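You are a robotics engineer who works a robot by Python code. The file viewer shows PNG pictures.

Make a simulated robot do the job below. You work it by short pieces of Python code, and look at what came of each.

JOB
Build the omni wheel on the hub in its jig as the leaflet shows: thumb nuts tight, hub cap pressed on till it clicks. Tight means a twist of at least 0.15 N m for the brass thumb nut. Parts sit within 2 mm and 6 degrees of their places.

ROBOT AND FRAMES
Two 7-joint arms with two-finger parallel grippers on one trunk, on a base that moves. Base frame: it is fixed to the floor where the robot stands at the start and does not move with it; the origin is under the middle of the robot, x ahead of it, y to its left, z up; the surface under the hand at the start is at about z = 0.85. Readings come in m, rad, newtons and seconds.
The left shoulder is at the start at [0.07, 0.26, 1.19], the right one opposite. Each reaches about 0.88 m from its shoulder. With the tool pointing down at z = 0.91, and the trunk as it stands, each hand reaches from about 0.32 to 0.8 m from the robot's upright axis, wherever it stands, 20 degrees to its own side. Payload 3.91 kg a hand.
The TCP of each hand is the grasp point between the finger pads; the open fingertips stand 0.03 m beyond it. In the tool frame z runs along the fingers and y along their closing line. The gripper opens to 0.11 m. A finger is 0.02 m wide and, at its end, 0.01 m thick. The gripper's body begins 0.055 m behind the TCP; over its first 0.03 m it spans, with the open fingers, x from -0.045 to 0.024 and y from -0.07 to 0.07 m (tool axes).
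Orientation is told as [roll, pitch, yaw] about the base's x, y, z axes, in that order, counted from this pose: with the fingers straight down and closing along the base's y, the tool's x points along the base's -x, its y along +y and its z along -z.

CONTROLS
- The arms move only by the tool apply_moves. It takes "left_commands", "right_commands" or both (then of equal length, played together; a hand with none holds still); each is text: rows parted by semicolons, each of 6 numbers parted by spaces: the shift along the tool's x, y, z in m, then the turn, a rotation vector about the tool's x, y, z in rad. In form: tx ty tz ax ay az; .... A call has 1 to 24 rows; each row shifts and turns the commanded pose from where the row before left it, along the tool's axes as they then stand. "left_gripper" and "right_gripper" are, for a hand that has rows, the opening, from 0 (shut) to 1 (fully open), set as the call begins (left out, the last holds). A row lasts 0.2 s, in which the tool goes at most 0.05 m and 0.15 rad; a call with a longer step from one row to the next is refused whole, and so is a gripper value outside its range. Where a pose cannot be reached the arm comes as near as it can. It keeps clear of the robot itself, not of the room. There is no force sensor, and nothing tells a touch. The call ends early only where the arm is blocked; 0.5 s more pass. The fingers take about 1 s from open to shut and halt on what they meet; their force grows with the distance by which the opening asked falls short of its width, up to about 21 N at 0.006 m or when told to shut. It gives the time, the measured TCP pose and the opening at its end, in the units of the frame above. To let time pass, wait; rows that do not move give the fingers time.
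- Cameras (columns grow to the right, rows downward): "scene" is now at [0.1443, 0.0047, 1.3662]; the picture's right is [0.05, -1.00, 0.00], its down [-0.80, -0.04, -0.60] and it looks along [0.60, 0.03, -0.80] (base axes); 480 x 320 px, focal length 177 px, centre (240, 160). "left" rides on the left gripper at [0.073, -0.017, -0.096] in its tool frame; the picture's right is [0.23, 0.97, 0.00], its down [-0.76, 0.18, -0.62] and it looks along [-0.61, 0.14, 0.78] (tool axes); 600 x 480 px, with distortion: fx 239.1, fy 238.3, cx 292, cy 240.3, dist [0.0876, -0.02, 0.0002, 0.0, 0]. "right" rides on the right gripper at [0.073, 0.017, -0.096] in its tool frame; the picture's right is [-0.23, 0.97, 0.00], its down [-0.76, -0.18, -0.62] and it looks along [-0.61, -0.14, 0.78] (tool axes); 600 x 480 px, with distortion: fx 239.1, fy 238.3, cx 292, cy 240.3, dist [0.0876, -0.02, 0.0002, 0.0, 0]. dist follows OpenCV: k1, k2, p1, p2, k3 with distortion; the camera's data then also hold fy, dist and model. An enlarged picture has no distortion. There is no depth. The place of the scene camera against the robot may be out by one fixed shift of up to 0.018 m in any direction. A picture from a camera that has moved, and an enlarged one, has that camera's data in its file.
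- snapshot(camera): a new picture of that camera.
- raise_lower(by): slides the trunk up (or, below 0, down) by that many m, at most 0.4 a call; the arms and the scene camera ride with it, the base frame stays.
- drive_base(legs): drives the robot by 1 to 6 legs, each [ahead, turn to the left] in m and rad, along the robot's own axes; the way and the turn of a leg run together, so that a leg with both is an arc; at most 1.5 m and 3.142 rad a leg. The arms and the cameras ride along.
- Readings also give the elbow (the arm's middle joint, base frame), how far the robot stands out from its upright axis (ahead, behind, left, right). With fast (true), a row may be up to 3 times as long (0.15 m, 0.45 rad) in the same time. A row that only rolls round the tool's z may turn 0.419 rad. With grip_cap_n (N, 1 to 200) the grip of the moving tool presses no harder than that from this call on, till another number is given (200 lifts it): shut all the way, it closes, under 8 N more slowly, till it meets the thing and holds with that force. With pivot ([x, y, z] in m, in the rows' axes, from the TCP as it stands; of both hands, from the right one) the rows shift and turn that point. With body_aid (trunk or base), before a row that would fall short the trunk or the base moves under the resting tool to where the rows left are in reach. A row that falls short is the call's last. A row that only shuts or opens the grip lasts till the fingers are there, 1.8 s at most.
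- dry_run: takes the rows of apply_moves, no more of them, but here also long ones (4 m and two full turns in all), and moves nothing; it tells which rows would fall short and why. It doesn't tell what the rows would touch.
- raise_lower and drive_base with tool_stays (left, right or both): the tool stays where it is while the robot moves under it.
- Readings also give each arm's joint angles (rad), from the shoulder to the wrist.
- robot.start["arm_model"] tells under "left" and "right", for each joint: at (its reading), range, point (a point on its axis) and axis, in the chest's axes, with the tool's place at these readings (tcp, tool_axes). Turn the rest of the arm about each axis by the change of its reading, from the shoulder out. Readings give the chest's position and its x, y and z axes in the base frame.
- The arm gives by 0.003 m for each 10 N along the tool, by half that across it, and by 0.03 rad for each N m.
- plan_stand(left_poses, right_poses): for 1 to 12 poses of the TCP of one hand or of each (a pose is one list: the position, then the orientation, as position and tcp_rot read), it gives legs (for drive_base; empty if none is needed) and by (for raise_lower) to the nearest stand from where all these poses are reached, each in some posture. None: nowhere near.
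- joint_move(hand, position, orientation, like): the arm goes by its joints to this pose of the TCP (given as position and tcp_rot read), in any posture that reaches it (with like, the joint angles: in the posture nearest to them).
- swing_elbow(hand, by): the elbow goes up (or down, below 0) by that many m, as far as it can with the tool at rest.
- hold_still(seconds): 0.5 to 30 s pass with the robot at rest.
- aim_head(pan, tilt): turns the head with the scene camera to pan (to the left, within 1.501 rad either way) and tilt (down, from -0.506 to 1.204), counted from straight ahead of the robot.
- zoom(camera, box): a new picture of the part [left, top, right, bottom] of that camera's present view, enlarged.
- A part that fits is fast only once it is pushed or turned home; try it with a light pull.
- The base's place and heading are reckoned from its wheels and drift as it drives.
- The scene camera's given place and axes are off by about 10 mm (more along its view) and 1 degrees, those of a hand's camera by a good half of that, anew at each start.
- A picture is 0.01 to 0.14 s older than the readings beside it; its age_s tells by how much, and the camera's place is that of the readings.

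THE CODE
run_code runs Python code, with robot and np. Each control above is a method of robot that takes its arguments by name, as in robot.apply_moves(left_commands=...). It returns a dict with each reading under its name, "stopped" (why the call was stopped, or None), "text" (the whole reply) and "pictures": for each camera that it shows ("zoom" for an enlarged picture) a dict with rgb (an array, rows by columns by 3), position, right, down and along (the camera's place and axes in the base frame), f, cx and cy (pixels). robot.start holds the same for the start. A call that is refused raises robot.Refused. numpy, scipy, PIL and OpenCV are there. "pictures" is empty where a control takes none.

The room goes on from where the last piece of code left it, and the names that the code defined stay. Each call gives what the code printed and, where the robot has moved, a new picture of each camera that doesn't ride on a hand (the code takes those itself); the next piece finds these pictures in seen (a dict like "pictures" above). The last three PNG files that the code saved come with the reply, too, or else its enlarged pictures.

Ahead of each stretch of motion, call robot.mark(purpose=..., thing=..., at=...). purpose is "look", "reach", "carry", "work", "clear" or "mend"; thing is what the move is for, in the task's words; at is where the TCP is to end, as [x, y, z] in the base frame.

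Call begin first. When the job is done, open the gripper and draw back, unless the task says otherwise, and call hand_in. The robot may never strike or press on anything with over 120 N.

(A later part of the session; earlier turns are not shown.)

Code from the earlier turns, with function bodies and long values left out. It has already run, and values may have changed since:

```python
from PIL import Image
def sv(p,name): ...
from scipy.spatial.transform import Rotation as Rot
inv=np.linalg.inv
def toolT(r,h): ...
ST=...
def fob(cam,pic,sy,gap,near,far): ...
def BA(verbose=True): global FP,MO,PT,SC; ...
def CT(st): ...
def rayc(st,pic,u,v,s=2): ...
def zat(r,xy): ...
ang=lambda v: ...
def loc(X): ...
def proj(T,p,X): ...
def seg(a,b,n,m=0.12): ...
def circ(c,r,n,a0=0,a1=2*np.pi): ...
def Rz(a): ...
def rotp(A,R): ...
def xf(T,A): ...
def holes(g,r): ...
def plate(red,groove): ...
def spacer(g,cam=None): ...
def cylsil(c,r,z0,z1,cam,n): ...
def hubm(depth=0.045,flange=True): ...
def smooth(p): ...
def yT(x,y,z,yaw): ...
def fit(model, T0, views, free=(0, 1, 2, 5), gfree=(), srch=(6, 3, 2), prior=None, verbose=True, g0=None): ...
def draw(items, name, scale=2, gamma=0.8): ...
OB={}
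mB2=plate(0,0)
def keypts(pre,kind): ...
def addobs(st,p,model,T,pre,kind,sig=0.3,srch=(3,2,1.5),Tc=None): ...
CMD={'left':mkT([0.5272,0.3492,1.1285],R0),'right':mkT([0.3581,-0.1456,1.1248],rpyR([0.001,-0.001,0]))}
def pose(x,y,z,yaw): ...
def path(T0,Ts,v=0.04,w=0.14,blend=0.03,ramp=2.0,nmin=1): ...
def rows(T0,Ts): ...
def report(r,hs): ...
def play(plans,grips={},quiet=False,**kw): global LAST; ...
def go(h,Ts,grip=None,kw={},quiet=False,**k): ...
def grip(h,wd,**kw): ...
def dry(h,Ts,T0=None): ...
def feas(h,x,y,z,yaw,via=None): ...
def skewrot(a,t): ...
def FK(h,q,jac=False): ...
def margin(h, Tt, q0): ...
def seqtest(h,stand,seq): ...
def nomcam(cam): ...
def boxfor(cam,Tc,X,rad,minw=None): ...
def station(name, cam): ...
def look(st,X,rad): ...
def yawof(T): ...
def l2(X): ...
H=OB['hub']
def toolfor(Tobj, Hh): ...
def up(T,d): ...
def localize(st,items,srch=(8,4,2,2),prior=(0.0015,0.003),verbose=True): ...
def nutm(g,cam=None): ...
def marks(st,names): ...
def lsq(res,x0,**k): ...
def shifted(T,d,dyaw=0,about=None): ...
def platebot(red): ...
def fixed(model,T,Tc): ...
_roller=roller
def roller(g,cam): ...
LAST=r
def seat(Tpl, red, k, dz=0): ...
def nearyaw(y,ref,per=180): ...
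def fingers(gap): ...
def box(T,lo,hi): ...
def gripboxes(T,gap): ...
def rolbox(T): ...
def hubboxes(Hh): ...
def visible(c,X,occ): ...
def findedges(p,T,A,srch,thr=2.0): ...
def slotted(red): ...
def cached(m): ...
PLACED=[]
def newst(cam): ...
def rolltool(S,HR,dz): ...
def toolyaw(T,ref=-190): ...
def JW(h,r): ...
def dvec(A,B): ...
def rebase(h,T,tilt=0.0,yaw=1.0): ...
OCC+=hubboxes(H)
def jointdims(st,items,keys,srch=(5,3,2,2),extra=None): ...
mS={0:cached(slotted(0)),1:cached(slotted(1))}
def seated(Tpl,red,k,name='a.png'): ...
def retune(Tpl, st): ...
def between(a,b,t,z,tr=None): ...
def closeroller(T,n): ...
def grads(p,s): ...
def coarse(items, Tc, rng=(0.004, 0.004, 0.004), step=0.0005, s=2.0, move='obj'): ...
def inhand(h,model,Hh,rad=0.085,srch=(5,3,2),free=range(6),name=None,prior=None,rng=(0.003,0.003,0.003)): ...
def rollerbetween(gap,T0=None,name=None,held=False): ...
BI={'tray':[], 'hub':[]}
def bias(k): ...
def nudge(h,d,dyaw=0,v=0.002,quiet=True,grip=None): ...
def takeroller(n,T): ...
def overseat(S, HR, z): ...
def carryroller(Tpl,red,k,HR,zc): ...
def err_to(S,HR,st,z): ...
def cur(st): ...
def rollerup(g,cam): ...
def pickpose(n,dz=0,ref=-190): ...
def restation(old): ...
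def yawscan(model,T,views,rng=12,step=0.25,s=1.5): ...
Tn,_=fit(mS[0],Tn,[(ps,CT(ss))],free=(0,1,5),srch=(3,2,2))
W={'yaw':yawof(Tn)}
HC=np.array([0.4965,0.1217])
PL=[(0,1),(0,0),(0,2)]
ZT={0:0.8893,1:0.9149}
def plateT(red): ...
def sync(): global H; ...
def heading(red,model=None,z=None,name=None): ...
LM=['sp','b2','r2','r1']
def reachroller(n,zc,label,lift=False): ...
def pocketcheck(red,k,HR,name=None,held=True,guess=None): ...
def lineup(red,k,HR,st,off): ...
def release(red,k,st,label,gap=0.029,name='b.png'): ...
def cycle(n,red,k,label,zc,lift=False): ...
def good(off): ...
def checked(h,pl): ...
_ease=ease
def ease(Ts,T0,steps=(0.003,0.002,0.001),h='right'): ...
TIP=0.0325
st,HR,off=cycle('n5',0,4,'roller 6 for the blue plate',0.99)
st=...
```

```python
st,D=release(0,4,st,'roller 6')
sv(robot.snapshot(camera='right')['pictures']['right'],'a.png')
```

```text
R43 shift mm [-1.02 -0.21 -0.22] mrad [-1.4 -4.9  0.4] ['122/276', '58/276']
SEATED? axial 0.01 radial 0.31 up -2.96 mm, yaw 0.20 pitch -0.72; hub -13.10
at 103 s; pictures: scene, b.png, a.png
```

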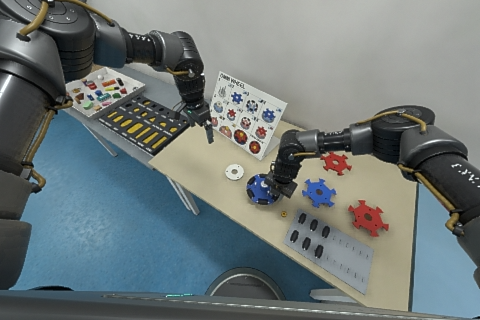

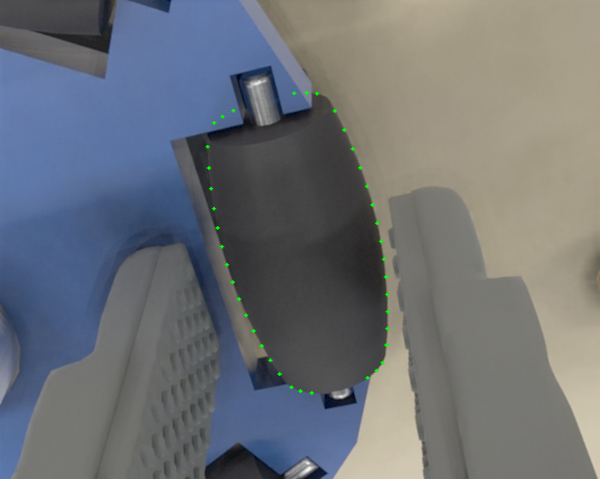

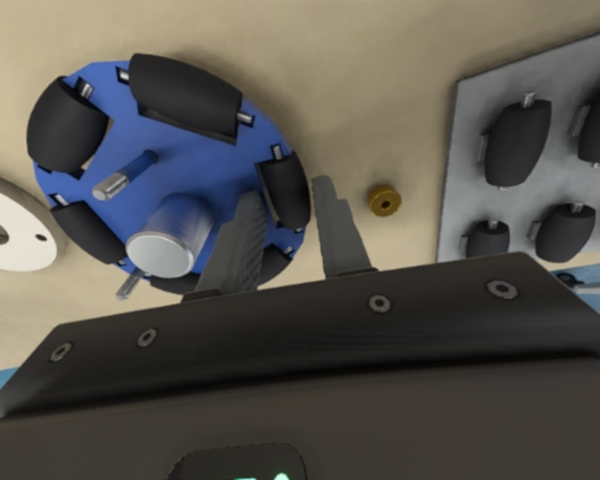

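```python
def held_plate(yaw_rel,ztop):
    # a level plate in the tool frame; yaw_rel = plate's heading minus tool's heading
    return inv(pose(0,0,0,0))@yT(0,0,-ztop,np.radians(yaw_rel))
def reachplate(h,T,toolyaw_,ztop,label,b,zc=1.0,gap=0.11,first=2):
    Tt=pose(T[0,3],T[1,3],T[2,3]+ztop,toolyaw_); robot.mark(purpose='reach',thing=label,at=list(Tt[:3,3])); Hh=inv(Tt)@T; Tt=shifted(Tt,-b)
    a=CMD[h].copy(); a[2,3]=max(zc+0.005,a[2,3]); e=up(Tt,0.05)
    pl=ease([a,between(a,e,0.6,zc),e,Tt],CMD[h],h=h)
    if first: play({h:pl[:first]},quiet=True)
    play({h:pl[first:]},{h:gap}); return Hh
H2=reachplate('right',OB['b2'],yawof(OB['b2'])-180,0.0245,'flat blue cover',np.array([0.001,-0.0027,-0.003]),first=3)
OCC[:]=gripboxes(np.eye(4),0.11)
T,p=inhand('right',mB2,H2,name='a.png',srch=(8,5,3,2),rng=(0.004,0.004,0.004))
fit(mB2,T,[(p,MO['right'])],free=range(6),gfree=('pw','bore','hole'),srch=(3,2)); OCC[:]=[]
heading(0,name='b.png')
```

```text
right t 106.9 pos [ 0.5827 -0.1056  0.8926] rot [0.001, -0.003, 3.084] grip 0.1099 | err mm [-1.6 -1.2 -1.9] mrad [-1.  3. -0.] q [1.333, 0.564, -2.086, 1.435, -0.909, -0.115, -0.276] stop None
in hand mm [-0.07  0.29 25.21] change deg [0.13 0.15 0.07]
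 fit pos [-0.0001  0.0003  0.0252] rpy deg [-179.87    0.14    0.07] n 223 inl 204 med 0.18 {'pw': 22.06, 'bore': 15.31, 'hole': 3.45}
 fit pos [0.4963 0.1222 0.8893] rpy deg [  0.     0.   -13.12] n 276 inl 231 med 0.32 {}
at 107 s; pictures: scene, a.png, b.png
```

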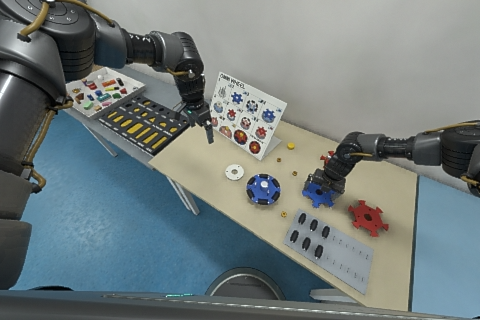

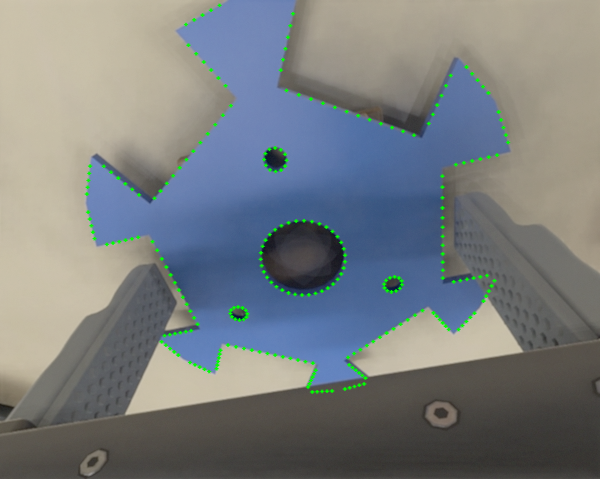

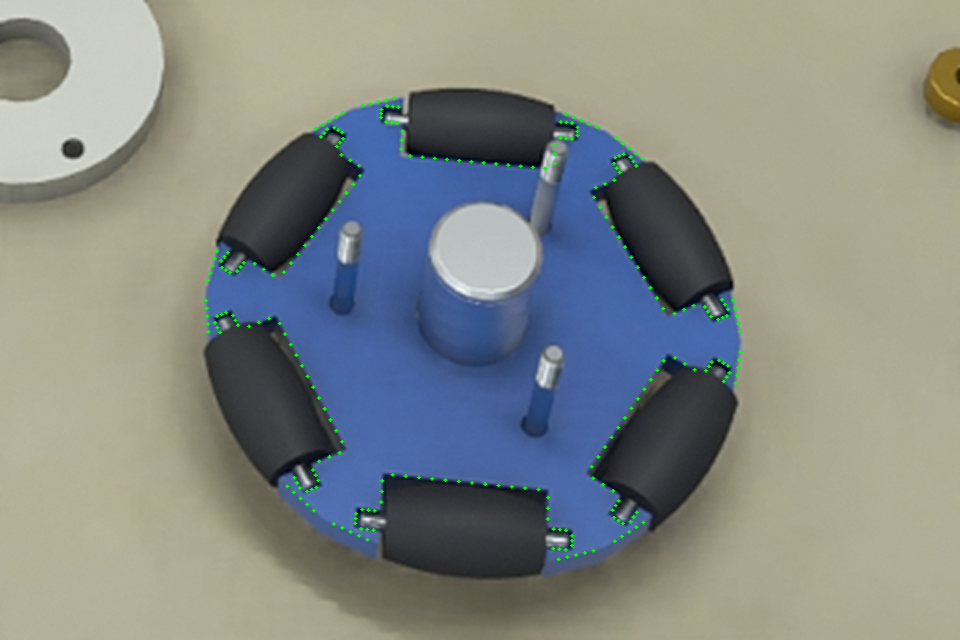

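```python
H2=T
def wheelviews(rad=0.085,z=None,lm=None):
    ss=restation('S4'); sl=restation(LST); OCC[:]=[]
    localize(ss,marks(ss,LM),srch=(6,3,2),verbose=False)
    X=np.r_[HC,z or 0.9]
    return ss,sl,look(ss,X,rad),look(sl,X,rad)
def rollerplay(red,name=None):
    ss,sl,ps,pl=wheelviews(z=ZT[red]+0.005); Tp=plateT(red)
    OCC[:]=hubboxes(H)+sum([rolbox(t) for t in PLACED],[])
    for s,p in((ss,ps),(sl,pl)): localize(s,[(p,mS[red],Tp)],srch=(8,4,2,2))
    V=[(ps,CT(ss)),(pl,CT(sl))]; OCC[:]=[]
    Th,_=fit(hubm(0.014 if red else 0.035,False),H,V,free=(0,1,2,5),srch=(5,3,2),verbose=False); D=inv(Tp)@Th; print('hub in plate',(D[:3,3]*1000).round(2),round(yawof(D),2))
    out=[]
    for k in range(6):
        S0=seat(Tp,red,k)
        OCC[:]=hubboxes(H)+[box(S0,[0.022,-0.0068,-0.0097],[0.04,0.02,0]),box(S0,[-0.04,-0.0068,-0.0097],[-0.022,0.02,0]),box(S0,[-0.04,0.0135,-0.0097],[0.04,0.04,0])]
        Tr,_=fit(rollertop,up(S0,-0.003),V,free=(0,1,2),srch=(4,3,2),prior=[0.002]*6,verbose=False); D=inv(S0)@Tr; out.append((rollertop,Tr,None))
        print(k,'axial %.2f radial %.2f up %.2f'%(D[0,3]*1000,-D[1,3]*1000,D[2,3]*1000))
    OCC[:]=[]
    if name: draw([(pl,CT(sl),out+[(hubm(0.014,False),Th,None)])],name,2,0.6)
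    return Th
def rollertop(g,cam):
    A=_roller(g,cam)[:]; A=A[np.abs(A[:,0])<0.0205]; L=[A]
    for e in(1,-1):
        if e*cam[0]<0.021:   # the far end's upper rim is an outline
            a=np.linspace(-1,1,9)+np.arctan2(cam[1],cam[2])*0.3
        else: a=np.linspace(-1,1,9)
        L.append(np.stack([e*g['rl']+0*a,g['r1']*np.sin(a),g['r1']*np.cos(a),0*a,np.cos(a),-np.sin(a)],1))
    return np.vstack(L)
LST='L6'
Th=rollerplay(0,'a.png')
r=grip('right',0)
OCC[:]=gripboxes(np.eye(4),0.1); H2,p=inhand('right',mB2,H2,rng=(0.002,0.002,0.002)); OCC[:]=[]
```

```text
S45 shift mm [-0.19 -0.71  1.33] mrad [ 0.1 -0.  -0. ] ['208/276']
L46 shift mm [ 1.96  1.34 -0.04] mrad [-3.2  5.4 -1.2] ['179/276']
hub in plate [ 0.13 -0.12 42.36] 0.02
0 axial -0.28 radial -0.30 up -3.11
1 axial 0.33 radial -0.49 up -3.09
2 axial -0.21 radial -0.28 up -3.30
3 axial 0.22 radial -0.58 up -3.08
4 axial -0.29 radial 0.12 up -2.98
5 axial 0.37 radial 0.27 up -3.16
right t 108.0 pos [ 0.5826 -0.106   0.8922] rot [0.0, -0.003, 3.084] grip 0.0982 | err mm [-1.7 -1.6 -2.3] mrad [ 0.  3. -0.] q [1.332, 0.564, -2.086, 1.435, -0.908, -0.115, -0.278] stop None
in hand mm [ 0.44 -0.07 24.73] change deg [-0.06 -0.01 -0.01]
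at 108 s; pictures: scene, a.png
```

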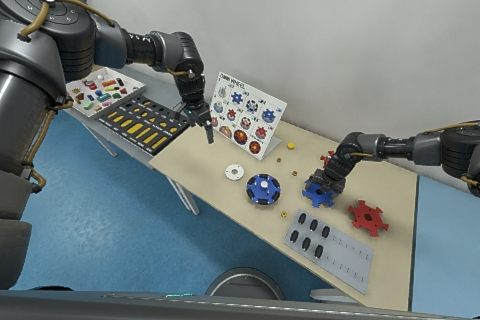

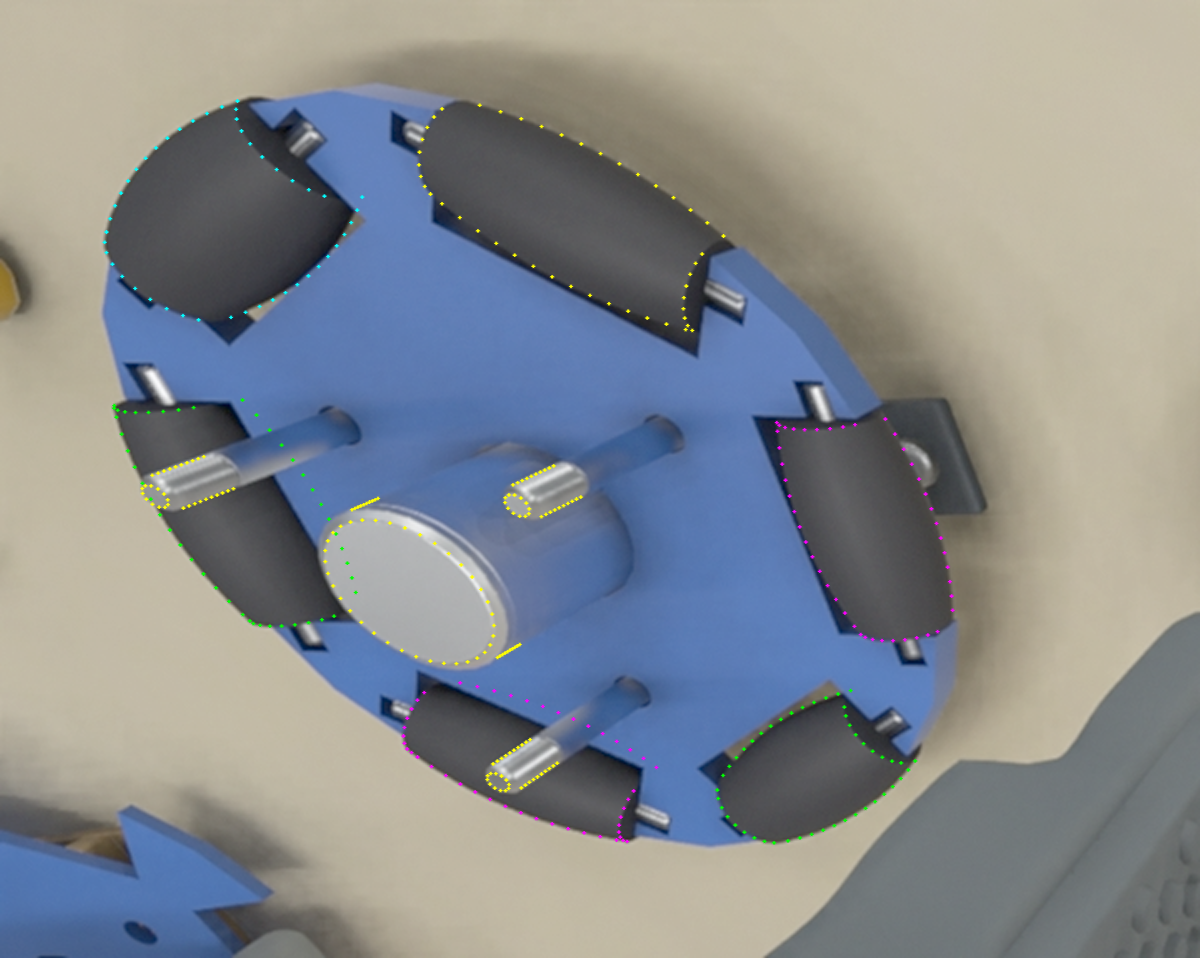

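```python
def inplate(q,red,m=0.0004):
    r=np.hypot(q[:,0],q[:,1]); th=np.arctan2(q[:,1],q[:,0]); t=(th-(0 if red else np.pi/6)+np.pi/6)%(np.pi/3)-np.pi/6
    ins=(r<0.074+m)&~((r*np.cos(t)>0.05+m)&(np.abs(r*np.sin(t))<0.022-m))&(r>0.0154-m)
    t3=(th+np.pi/3)%(2*np.pi/3)-np.pi/3
    return ins&(np.hypot(r*np.cos(t3)-0.036,r*np.sin(t3))>0.0034-m)
def inspacer(q,m=0.0004):
    r=np.hypot(q[:,0],q[:,1]); th=np.arctan2(q[:,1],q[:,0]); t3=(th+np.pi/3)%(2*np.pi/3)-np.pi/3
    return (r<0.044+m)&(r>0.0154-m)&(np.hypot(r*np.cos(t3)-0.036,r*np.sin(t3))>0.0035-m)
def slab(T,th,test):
    Ti=inv(T)
    def f(c,X):
        o=Ti[:3,:3]@c+Ti[:3,3]; d=X@Ti[:3,:3].T+Ti[:3,3]-o; hid=np.zeros(len(X),bool)
        for z in(0,-th/2,-th):
            t=(z-o[2])/d[:,2]; hid|=(t<0.996)&(t>0)&test(o+t[:,None]*d)
        return ~hid
    return f
_vis=visible
def visible(c,X,occ):
    ok=_vis(c,X,[o for o in occ if not callable(o)])
    for o in occ:
        if callable(o): ok&=o(c,X)
    return ok
def handbody(T,h): return [box(T,[-0.05,-0.05,-0.25],[0.05,0.05,-0.1]),box(T,[0.055,(-0.036 if h=='left' else -0.002),-0.135],[0.095,(0.002 if h=='left' else 0.036),-0.085])]
def hubtop(g,cam): return np.vstack([circ([0,0,g['shz']],g['shtop'],36)]+holes(g,g['sttop']))
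def aligncheck(h,model,Hh,th,test,refs,guess,other,names=('a.png','b.png','c.png')):
    # refs: [(model,T)] on the wheel. Returns the held part's pose by the hand camera and by the side cameras
    st=newst(h); T0=shifted(CMD[h],guess); T0[:3,:3]=toolT(LAST,h)[:3,:3]; ST[st]['T']=T0; SC[st]=T0.copy(); gap=LAST[h+'_grip_width']+0.0014
    X=(T0@Hh)[:3,3]; p=look(st,X,0.09); pc=look(st,X-[0,0,0.008],0.045)
    OCC[:]=gripboxes(np.eye(4),gap); Hh,_=fit(model,Hh,[(p,MO[h])],free=range(6),srch=(6,3,2),verbose=False); print('in hand',(Hh[:3,3]*1000).round(2))
    base=sum([rolbox(t) for t in PLACED],[])
    def occ(): OCC[:]=gripboxes(SC[st],gap)+[slab(SC[st]@Hh,th,test)]+base
    items=[(p,m,T) for m,T in refs]+[(pc,hubtop,H)]
    occ(); SC[st]=shifted(SC[st],-coarse(items,CT(st),(0.003,0.003,0.001),0.0005,2)); occ()
    localize(st,items,srch=(6,4,2),prior=(0.0015,0.002)); Ta=SC[st]@Hh
    V=[]
    for old in('S4',other):
        s=restation(old); q=look(s,X-[0,0,0.015],0.095)
        if q is None: continue
        occ(); OCC.extend(handbody(SC[st],h)); its=[(q,m,T) for m,T in refs]+[(q,hubm(0.014,False),H)]
        SC[s]=shifted(SC[s],-coarse(its,CT(s),(0.003,0.003,0),0.0005,1.5))
        localize(s,its,srch=(4,3,2),prior=(0.001,0.001)); V.append((q,CT(s)))
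    OCC[:]=gripboxes(SC[st],gap)+handbody(SC[st],h)
    Tb,_=fit(model,Ta,V,free=(0,1,2,5),srch=(6,4,2),verbose=False); OCC[:]=[]
    for n,T in(('hand cam',Ta),('side cams',Tb)):
        print(n,'offset mm',((T[:3,3]-H[:3,3])*1000).round(2),'yaw',round((yawof(T)-W['yaw']+60)%120-60,2),'tilt',np.degrees(T[:2,2]).round(2))
    if names:
        draw([(pc,CT(st),[(model,Ta,None),(hubtop,H,None)])],names[0],1,0.6)
        draw([(q,Tc,[(model,Tb,None)]+[(m,T,None) for m,T in refs]) for q,Tc in V],names[1],1,0.7)
    return st,Hh,Ta,Tb
def toolfor(Tobj,Hh):
    Rt=Tobj[:3,:3]@Hh[:3,:3].T; yaw=np.degrees(np.arctan2(-Rt[1,0],-Rt[0,0])); Tt=pose(0,0,0,yaw); Tt[:3,3]=Tobj[:3,3]-Tt[:3,:3]@Hh[:3,3]; return Tt
def carryplate(h,Hh,th,label,b,zend,rot=0,zc=0.99):
    Tt=toolfor(shifted(H,[0,0,th+0.005],rot),Hh); robot.mark(purpose='carry',thing=label,at=[Tt[0,3],Tt[1,3],zend]); Tt=shifted(Tt,-b)
    a=CMD[h].copy(); a[2,3]=zc; e=Tt.copy(); e[2,3]=zc
    return play({h:ease([a,e,Tt],CMD[h],h=h)})
LM=['sp','r2','r1']
bh=np.array([0.0003,-0.0027,-0.0033])
carryplate('right',H2,0.004,'flat blue cover onto the hub',bh,0.931)
st,H2,Ta,Tb=aligncheck('right',mB2,H2,0.004,lambda q:inplate(q,0),[(mS[0],plateT(0))],bh,'L46')
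```

```text
right t 111.3 pos [0.4939 0.1236 0.9644] rot [0.002, 0.0, 2.914] grip 0.0982 | err mm [-1.9 -0.8 -4.2] mrad [-2.  0.  0.] q [1.415, 0.073, -1.953, 1.408, -1.161, -0.093, 0.356] stop None
in hand [ 0.41 -0.15 24.77]
R47 shift mm [-0.09 -0.82  0.1 ] mrad [ 4.4 -1.6  2.8] ['45/276', '14/72']
S48 shift mm [-0.05 -0.6   1.08] mrad [-0.1 -0.3 -0.2] ['81/276', '2/152']
L49 shift mm [0.06 0.2  0.12] mrad [0.1 0.2 0.3] ['110/276', '0/152']
hand cam offset mm [-0.07 -0.68  9.07] yaw 0.16 tilt [-0.28 -0.13]
side cams offset mm [-0.4  -0.71  9.71] yaw 0.12 tilt [-0.28 -0.13]
at 111 s; pictures: scene, a.png, b.png
```

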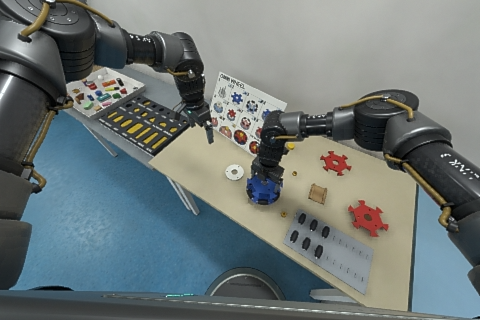

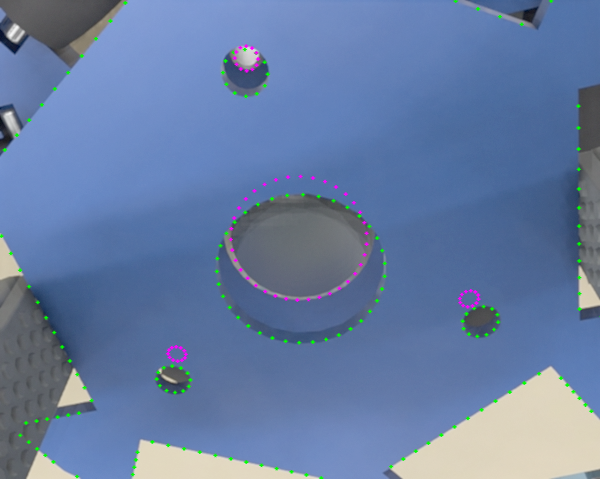

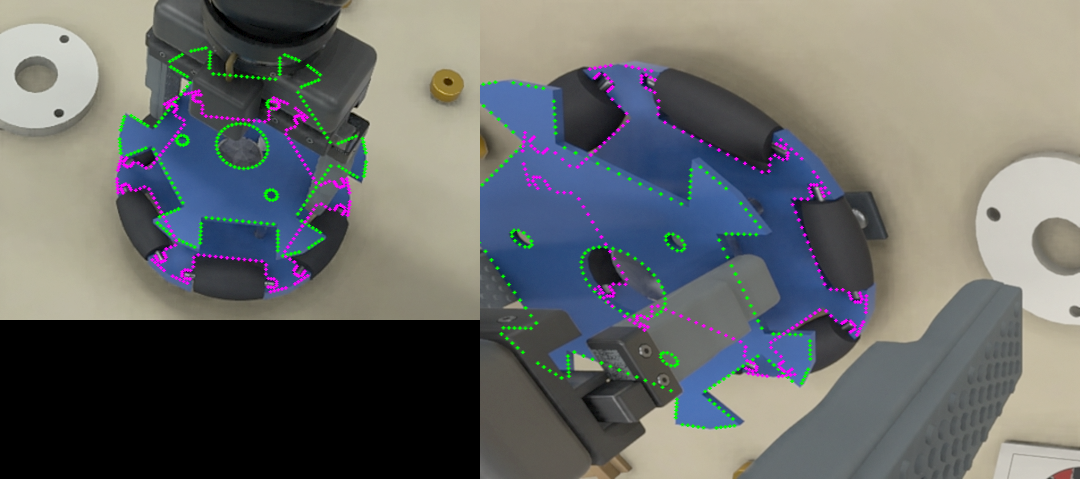

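```python
zt=SC[st][2,3]; print(zt)
a=shifted(CMD['right'],[0.0002,0.0003,-0.002]); r=play({'right':[a]+path(a,[up(a,-0.0135)],v=0.004)}); zt-=0.0155
OCC[:]=gripboxes(np.eye(4),0.1); T,p=inhand('right',mB2,H2,rng=(0.002,0.002,0.003),name='a.png'); OCC[:]=[]
if np.linalg.norm(T[:3,3]-H2[:3,3])<0.001 and np.degrees(Rot.from_matrix(T[:3,:3]@H2[:3,:3].T).magnitude())<1:
    r=go('right',[up(CMD['right'],ZT[0]+0.0415-zt)],v=0.006)
    OCC[:]=gripboxes(np.eye(4),0.1); T,p=inhand('right',mB2,H2,rng=(0.002,0.002,0.003)); OCC[:]=[]
    st,H2,Ta,Tb=aligncheck('right',mB2,T,0.004,lambda q:inplate(q,0),[(mS[0],plateT(0))],bh,'L46')
```

```text
0.9654343544539093
right t 113.0 pos [0.4938 0.1248 0.9511] rot [0.004, 0.002, 2.914] grip 0.0982 | err mm [-2.2  0.1 -2. ] mrad [-4. -1.  0.] q [1.388, 0.059, -1.967, 1.363, -1.14, -0.098, 0.33] stop None
in hand mm [ 0.43 -0.1  24.82] change deg [ 0.12  0.04 -0.  ]
right t 114.6 pos [0.4938 0.1236 0.9293] rot [0.002, 0.0, 2.916] grip 0.0982 | err mm [-2.2 -1.1 -4.7] mrad [-2.  0.  2.] q [1.349, 0.049, -1.984, 1.314, -1.108, -0.11, 0.295] stop None
in hand mm [ 0.43 -0.19 24.56] change deg [-0.12 -0.32  0.  ]
in hand [ 0.42 -0.15 24.61]
R50 shift mm [-0.33  0.33 -1.07] mrad [-4.5 -4.9  1. ] ['24/276', '33/72']
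S51 shift mm [ 0.27 -0.44  0.06] mrad [-0.2 -0.1 -0. ] ['43/276', '0/152']
L52 shift mm [1.31 0.2  0.3 ] mrad [-0.2  0.  -4.8] ['42/276', '0/152']
hand cam offset mm [ -0.02   0.55 -26.57] yaw 0.16 tilt [-0.12  0.28]
side cams offset mm [ -0.33   0.1  -26.87] yaw -0.12 tilt [-0.12  0.28]
at 115 s; pictures: scene, a.png, b.png
```

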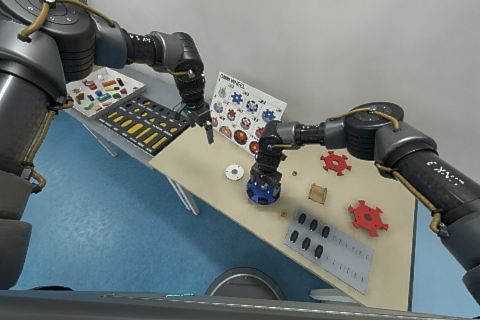

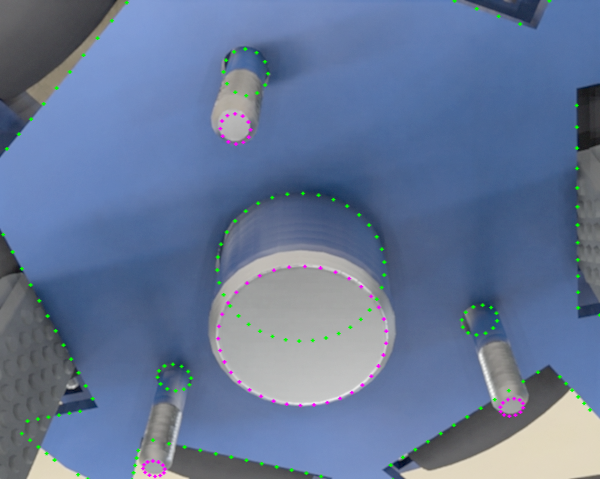

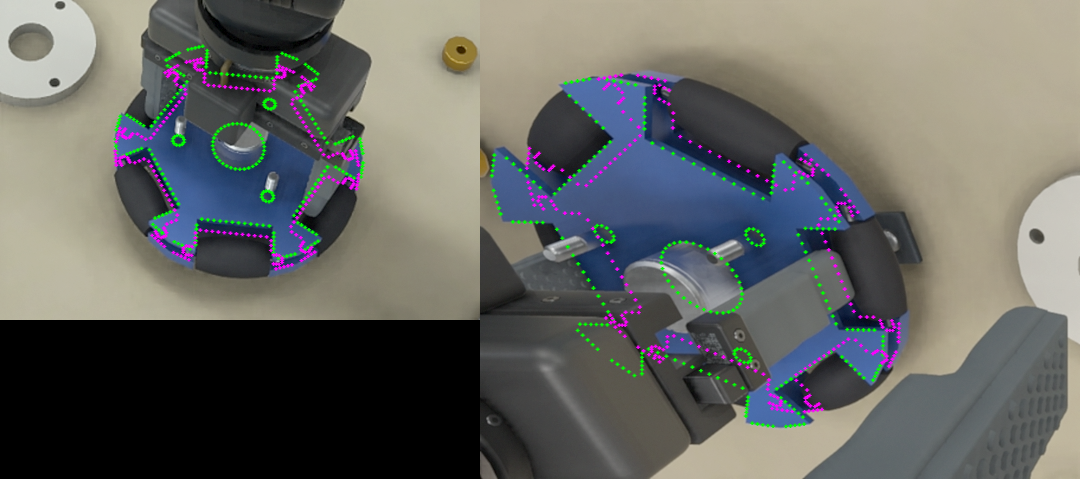

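```python
robot.mark(purpose='clear',thing='flat blue cover',at=list(up(CMD['right'],0.08)[:3,3]))
r=grip('right',0.105)
OCC[:]=gripboxes(np.eye(4),0.105)
T,p=inhand('right',mB2,shifted(H2,[0,0,0.0117]),rng=(0.002,0.002,0.008),name='a.png'); OCC[:]=[]
print('dropped by',(T[2,3]-H2[2,3])*1000)
pl=look('L46',np.r_[HC,0.895],0.09); Image.fromarray(pl['rgb']).resize((1200,958),Image.LANCZOS).save('b.png')
```

```text
right t 115.1 pos [0.4929 0.125  0.9299] rot [0.002, 0.0, 2.916] grip 0.1055 | err mm [-3.1  0.3 -4.1] mrad [-2.  0.  2.] q [1.351, 0.049, -1.984, 1.316, -1.108, -0.11, 0.295] stop None
in hand mm [ 0.79  0.52 37.25] change deg [-0.05 -0.23 -0.01]
dropped by 12.637283816292085
at 115 s; pictures: scene, a.png, b.png
```

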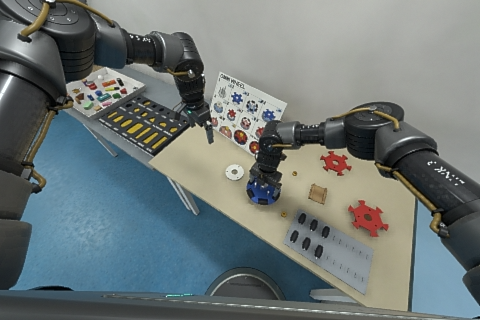

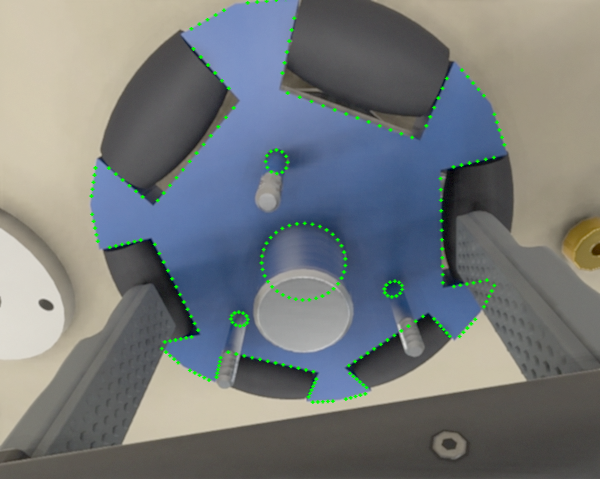

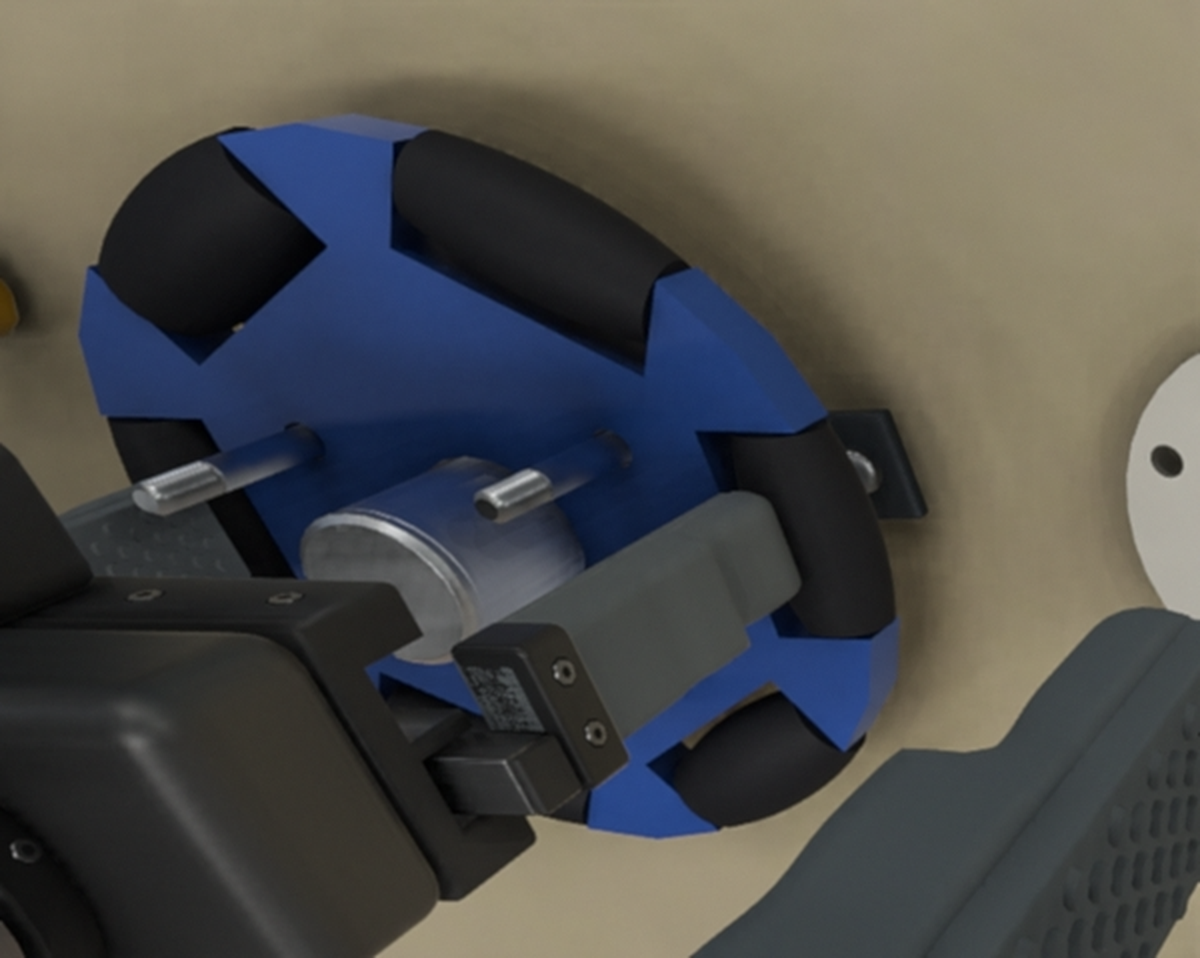

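```python
Ts=OB['sp']; Tt=pose(Ts[0,3],Ts[1,3],Ts[2,3]+0.0215,yawof(Ts)-30); HS=inv(Tt)@Ts
robot.mark(purpose='reach',thing='white spacer',at=list(Tt[:3,3]))
pl_=ease([up(Tt,0.08),Tt],CMD['left'],h='left')
a=CMD['right'].copy(); a[2,3]=1.01
pr_=checked('right',path(CMD['right'],[a,pose(0.57,-0.14,1.08,-190)]))
r=play({'left':[CMD['left']]*2+pl_,'right':pr_},{'left':0.102})
OCC[:]=gripboxes(np.eye(4),0.102)
T,p=inhand('left',spacer,HS,rad=0.06,name='a.png',srch=(8,5,3,2),rng=(0.005,0.005,0.004)); OCC[:]=[]
```

```text
left t 118.5 pos [0.5401 0.2822 0.8833] rot [0.001, 0.005, -0.693] grip 0.1021 | err mm [-0.4  1.5  0.2] mrad [4. 3. 1.] q [1.248, -0.178, -2.229, 0.525, -0.972, 0.309, 1.433] stop None
right t 118.5 pos [ 0.5691 -0.1415  1.0759] rot [0.0, 0.001, 2.97] grip 0.1055 | err mm [-0.9 -1.5 -4.1] mrad [-0. -1.  3.] q [1.681, 0.794, -1.962, 1.887, -1.25, -0.023, 0.028] stop None
in hand mm [ 0.05 -0.23 22.07] change deg [ 0.13 -0.22  0.08]
at 119 s; pictures: scene, a.png
```

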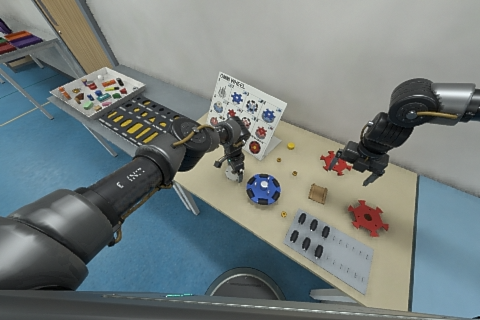

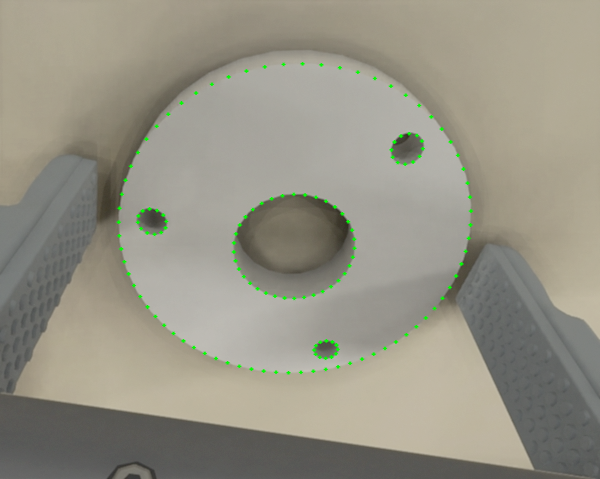

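```python
HS=T
LM=['r2','r1','n1','n2']
mC={0:cached(lambda g,cam=None:plate(0,0)(g)[:6*34]),1:cached(lambda g,cam=None:plate(1,0)(g)[:6*34])}
sr=newst('right'); T0=shifted(CMD['right'],[0.0005,-0.0025,-0.003]); T0[:3,:3]=toolT(LAST,'right')[:3,:3]; ST[sr]['T']=T0; SC[sr]=T0.copy()
Tc_=up(plateT(0),0.0039)
OCC[:]=gripboxes(T0,0.105); its=marks(sr,['r2','n1','n2'])+[(look(sr,H[:3,3],0.06),hubm(0.03,False),H)]
SC[sr]=shifted(SC[sr],-coarse(its,CT(sr),(0.004,0.004,0.004),0.001,2.5)); localize(sr,its,srch=(8,5,3,2))
ss=restation('S4'); OCC[:]=[]; localize(ss,marks(ss,LM)+[(look(ss,H[:3,3],0.06),hubm(0.03,False),H)],srch=(6,3,2))
V=[(look(s,Tc_[:3,3],0.085),CT(s)) for s in(ss,sr)]
OCC[:]=sum([rolbox(t) for t in PLACED],[])+hubboxes(H)
Tc_,_=fit(mC[0],Tc_,V,free=range(6),srch=(4,2,2)); OCC[:]=[]
Th,_=fit(hubm(0.03,False),H,V,srch=(4,2,2)); print('cover top under stud tips',Th[2,3]-Tc_[2,3])
W['yaw']=yawof(Th); sync(); Tc_=up(plateT(0),0.0039)
r=grip('left',0)
OCC[:]=gripboxes(np.eye(4),0.088); HS,p=inhand('left',spacer,HS,rad=0.06,rng=(0.002,0.002,0.002)); OCC[:]=[]
bl=np.array([0.0,0.0003,-0.0003])
carryplate('left',HS,0.012,'white spacer onto the hub',bl,0.927)
st,HS,Ta,Tb=aligncheck('left',spacer,HS,0.012,inspacer,[(mC[0],Tc_)],bl,sr)
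```

```text
R53 shift mm [ 1.17 -0.25 -0.75] mrad [-1.4  0.   2.4] ['212/276', '2/40', '1/40', '32/152']
S54 shift mm [ 3.45  1.77 -0.18] mrad [-2.3  3.6 -1.4] ['265/276', '132/240', '10/40', '7/40', '132/152']
 fit pos [0.4961 0.1221 0.8937] rpy deg [ -0.24   0.46 -12.85] n 279 inl 210 med 0.36 {}
 fit pos [0.4965 0.1218 0.9316] rpy deg [  0.     0.   -13.12] n 245 inl 183 med 0.28 {}
cover top under stud tips 0.03790908106748481
left t 119.6 pos [0.5401 0.2817 0.8834] rot [0.001, 0.005, -0.693] grip 0.0861 | err mm [-0.4  1.   0.3] mrad [4. 3. 1.] q [1.246, -0.18, -2.229, 0.52, -0.972, 0.311, 1.433] stop None
in hand mm [ 0.25  0.14 22.07] change deg [-0.02 -0.02  0.13]
left t 122.6 pos [0.4977 0.1217 0.9692] rot [0.001, 0.0, -0.749] grip 0.0861 | err mm [ 1.1  0.6 -1.8] mrad [ 1. -1.  0.] q [1.401, -0.241, -1.962, 1.056, -1.187, 0.023, 1.803] stop None
in hand [ 0.29  0.21 22.04]
L55 shift mm [ 0.52 -0.65  0.19] mrad [ -8.8 -10.1  -1.9] ['92/204', '13/72']
S56 shift mm [-0.25 -0.22  0.12] mrad [-0.8  0.  -0.7] ['103/204', '7/152']
R57 shift mm [-2.29 -1.62  0.8 ] mrad [-0.6 -4.1 -8.5] ['65/204', '13/152']
hand cam offset mm [ 0.77 -0.75 17.22] yaw -0.09 tilt [-0.65  0.81]
side cams offset mm [ 1.59 -1.48 16.69] yaw -0.81 tilt [-0.64  0.81]
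at 123 s; pictures: scene, a.png, b.png
```

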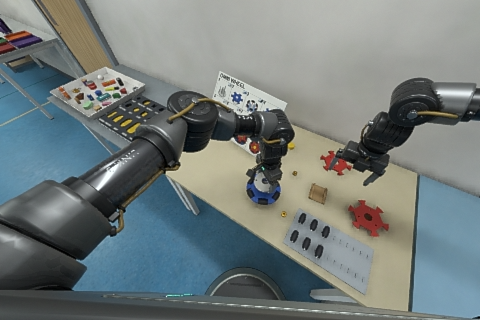

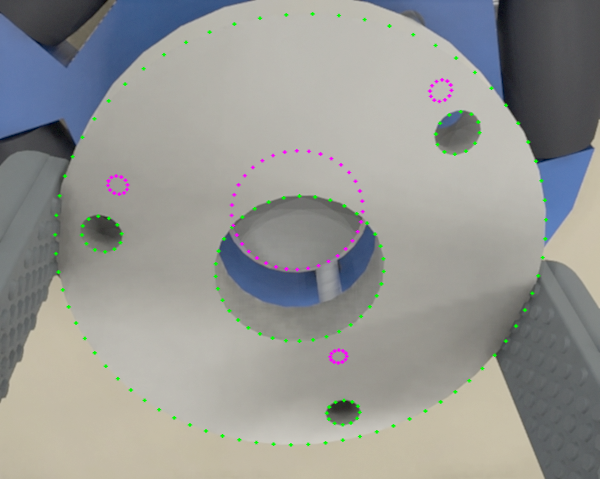

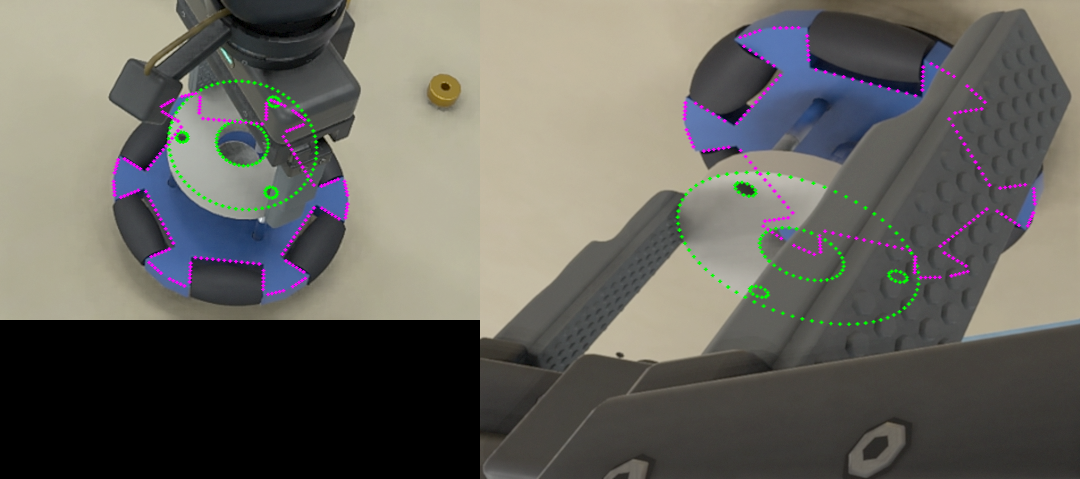

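```python
p=look(st,Ta[:3,3],0.09); pc=look(st,Ta[:3,3]-[0,0,0.02],0.03)
keep=SC[st].copy()
OCC[:]=gripboxes(SC[st],0.088)+[slab(SC[st]@HS,0.012,inspacer)]+sum([rolbox(t) for t in PLACED],[])
for its in([(p,mC[0],Tc_),(pc,hubm(0.035,False),H)],[(p,mC[0],Tc_)]):
  for pr in (0.0002,0.0007):
    SC[st]=ST[st]['T'].copy(); SC[st][:3,3]=keep[:3,3]
    localize(st,its,srch=(6,4,3,2),prior=(0.003,pr)); T=SC[st]@HS; print(((T[:3,3]-H[:3,3])*1000).round(2),yawof(T)-W['yaw'])
OCC[:]=[]
draw([(p,CT(st),[(mC[0],Tc_,None),(hubm(0.035,False),H,None)])],'a.png',2,0.6)
q=look('S56',Ta[:3,3]-[0,0,0.015],0.07); OCC[:]=gripboxes(SC[st],0.088)+handbody(SC[st],'left')
Tb,_=fit(spacer,yT(*T[:3,3],np.radians(yawof(T))),[(q,CT('S56'))],free=(0,1,5),srch=(5,3,2)); OCC[:]=[]; print(((Tb[:3,3]-H[:3,3])*1000).round(2))
```

```text
L55 shift mm [ 1.36 -1.21 -0.41] mrad [ 0. -0. -0.] ['81/204', '19/152']
[ 1.39 -1.12 16.62] 0.009163415234121786
L55 shift mm [ 1.35 -1.21 -0.4 ] mrad [ 0.  -0.1 -0.3] ['81/204', '19/152']
[ 1.39 -1.12 16.63] -0.005901529972963004
L55 shift mm [ 1.32 -1.29  0.29] mrad [-0. -0. -0.] ['85/204']
[ 1.35 -1.2  17.32] 0.00972015684643246
L55 shift mm [ 1.31 -1.29  0.28] mrad [-0.  -0.1 -0.1] ['85/204']
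[ 1.35 -1.2  17.32] 0.001985731079331643
 fit pos [0.4976 0.1202 0.9489] rpy deg [  0.     0.   -13.19] n 29 inl 24 med 0.14 {}
[ 1.1  -1.49 17.32]
at 123 s; pictures: a.png
```

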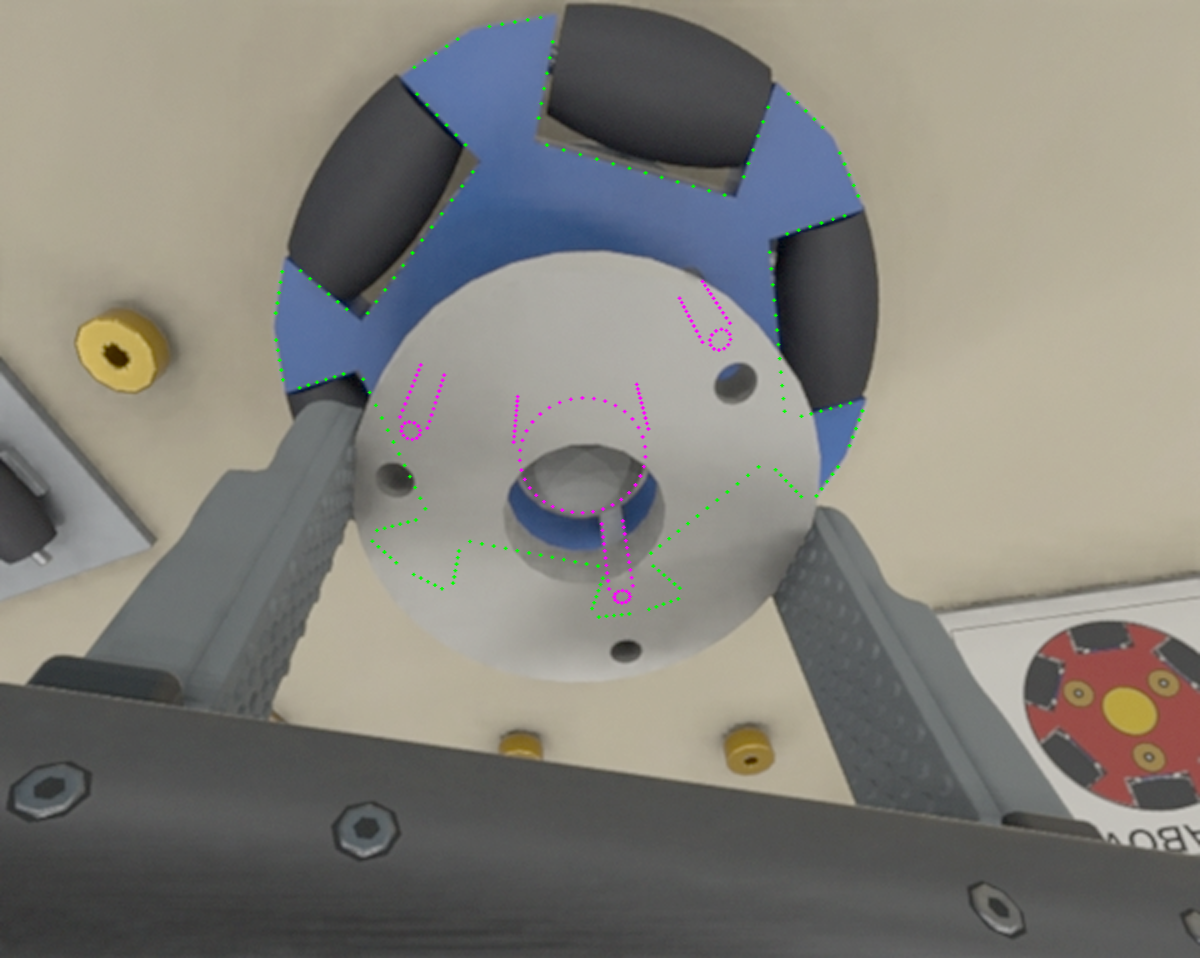

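```python
zt=SC[st][2,3]-0.0003; print(zt)
def same(T,Hh): return np.linalg.norm(T[:3,3]-Hh[:3,3])<0.001 and np.degrees(Rot.from_matrix(T[:3,:3]@Hh[:3,:3].T).magnitude())<1
a=shifted(CMD['left'],[-0.0011,0.0011,-0.002]); r=play({'left':[a]+path(a,[up(a,-0.0135)],v=0.004)}); zt-=0.0155
OCC[:]=gripboxes(np.eye(4),0.088); T,p=inhand('left',spacer,HS,rad=0.06,rng=(0.002,0.002,0.003),name='a.png'); OCC[:]=[]
if same(T,HS):
    r=go('left',[up(CMD['left'],(ZT[0]+0.0039+0.012+HS[2,3]-0.0005)-zt)],v=0.007)
    OCC[:]=gripboxes(np.eye(4),0.088); T,p=inhand('left',spacer,HS,rad=0.06,rng=(0.002,0.002,0.003),name='b.png')
    p=robot.zoom(camera='left',box=boxfor('left',MO['left'],T[:3,3]-[0,0,0.02],0.06))['pictures']['zoom']
    Th=T@yT(0,0,0.0264,0); Th=shifted(Th,coarse([(p,hubtop,Th)],MO['left'],(0.002,0.002,0.004))); Th,_=fit(hubm(0.02,False),Th,[(p,MO['left'])],srch=(5,3,2),verbose=False); OCC[:]=[]
    print('stud tips over the spacer',(inv(T)@Th)[:3,3]*1000)
```

```text
0.9706579230815156
left t 124.1 pos [0.4947 0.1224 0.9554] rot [-0.001, 0.001, -0.748] grip 0.0861 | err mm [-0.8  0.2 -0.1] mrad [-0.  1.  1.] q [1.374, -0.243, -1.976, 1.035, -1.169, 0.012, 1.787] stop None
in hand mm [ 0.3   0.17 22.05] change deg [-0.   -0.11  0.04]
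left t 125.6 pos [0.495  0.1234 0.9264] rot [0.001, -0.001, -0.747] grip 0.0861 | err mm [-0.5  1.2 -0.7] mrad [ 0. -1.  2.] q [1.318, -0.264, -2.009, 0.951, -1.129, 0.007, 1.74] stop None
in hand mm [ 0.24  0.19 22.11] change deg [-0.13 -0.41 -0.03]
stud tips over the spacer [ 0.6555  0.3058 26.373 ]
at 126 s; pictures: scene, a.png, b.png
```

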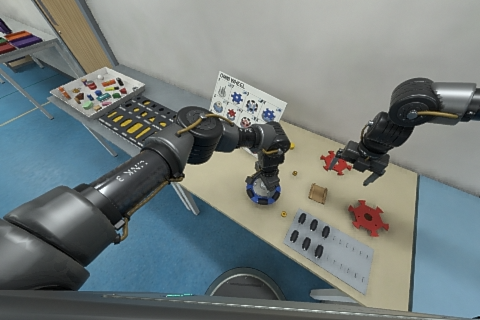

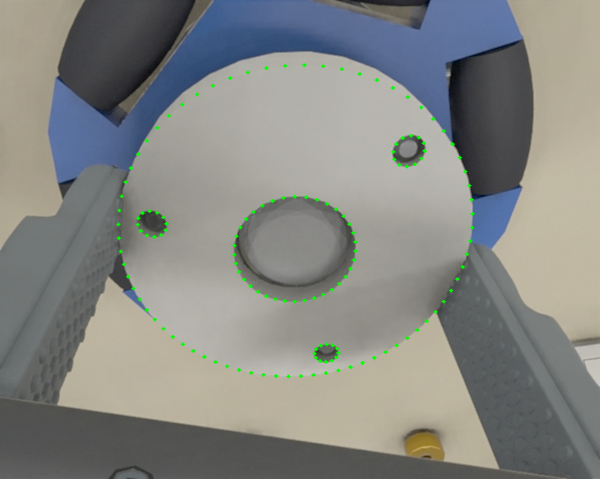

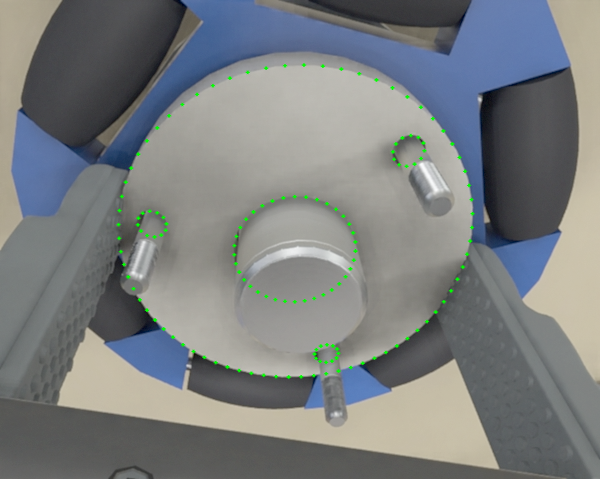

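```python
robot.mark(purpose='clear',thing='white spacer',at=[0.415,0.365,1.12])
grip('left',0.095,quiet=True)
a=CMD['left'].copy(); a[2,3]=1.01
r=play({'left':checked('left',path(CMD['left'],[a,pose(0.415,0.365,1.12,-25)]))})
r0=r
robot.mark(purpose='reach',thing='grooved red plate: a stand from which it is in reach',at=[0.673,-0.102,1.08])
r=robot.drive_base(legs=[[0.11,0]]); LAST=r; print(r['text'])
```

```text
left t 129.3 pos [0.4147 0.3646 1.1207] rot [-0.004, -0.002, -0.432] grip 0.0952 | err mm [-0.3 -0.4  0.7] mrad [-4. -0.  4.] q [1.817, 0.447, -2.019, 1.813, -1.185, 0.138, 2.128] stop None
clock: 131.2
left_position: [0.5183, 0.4049, 1.1217]
left_tcp_rot: [-0.003, -0.004, -0.43]
left_grip_width: 0.0952
left_joint angles: [1.817, 0.445, -2.019, 1.812, -1.187, 0.138, 2.128]
left_elbow: [0.3526, 0.5547, 1.466]
right_position: [0.6737, -0.0997, 1.0746]
right_tcp_rot: [-0.002, 0.001, 2.976]
right_grip_width: 0.1055
right_joint angles: [1.688, 0.792, -1.965, 1.888, -1.25, -0.019, 0.03]
right_elbow: [0.6161, -0.3164, 1.4152]
trunk travel left (down, up): [-0.906, 0.034]
robot x, y, heading: [0.1022, 0.0368, 0.356]
stands out: [0.572, 0.284, 0.472, 0.587]
chest position: [0.1028, 0.0382, 1.3951]
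chest axes: [[0.9367, 0.35, 0.0007], [-0.35, 0.9367, 0.0001], [-0.0007, -0.0003, 1.0]]
head pan, tilt: [0.049, 0.923]
at 131 s; pictures: scene
```

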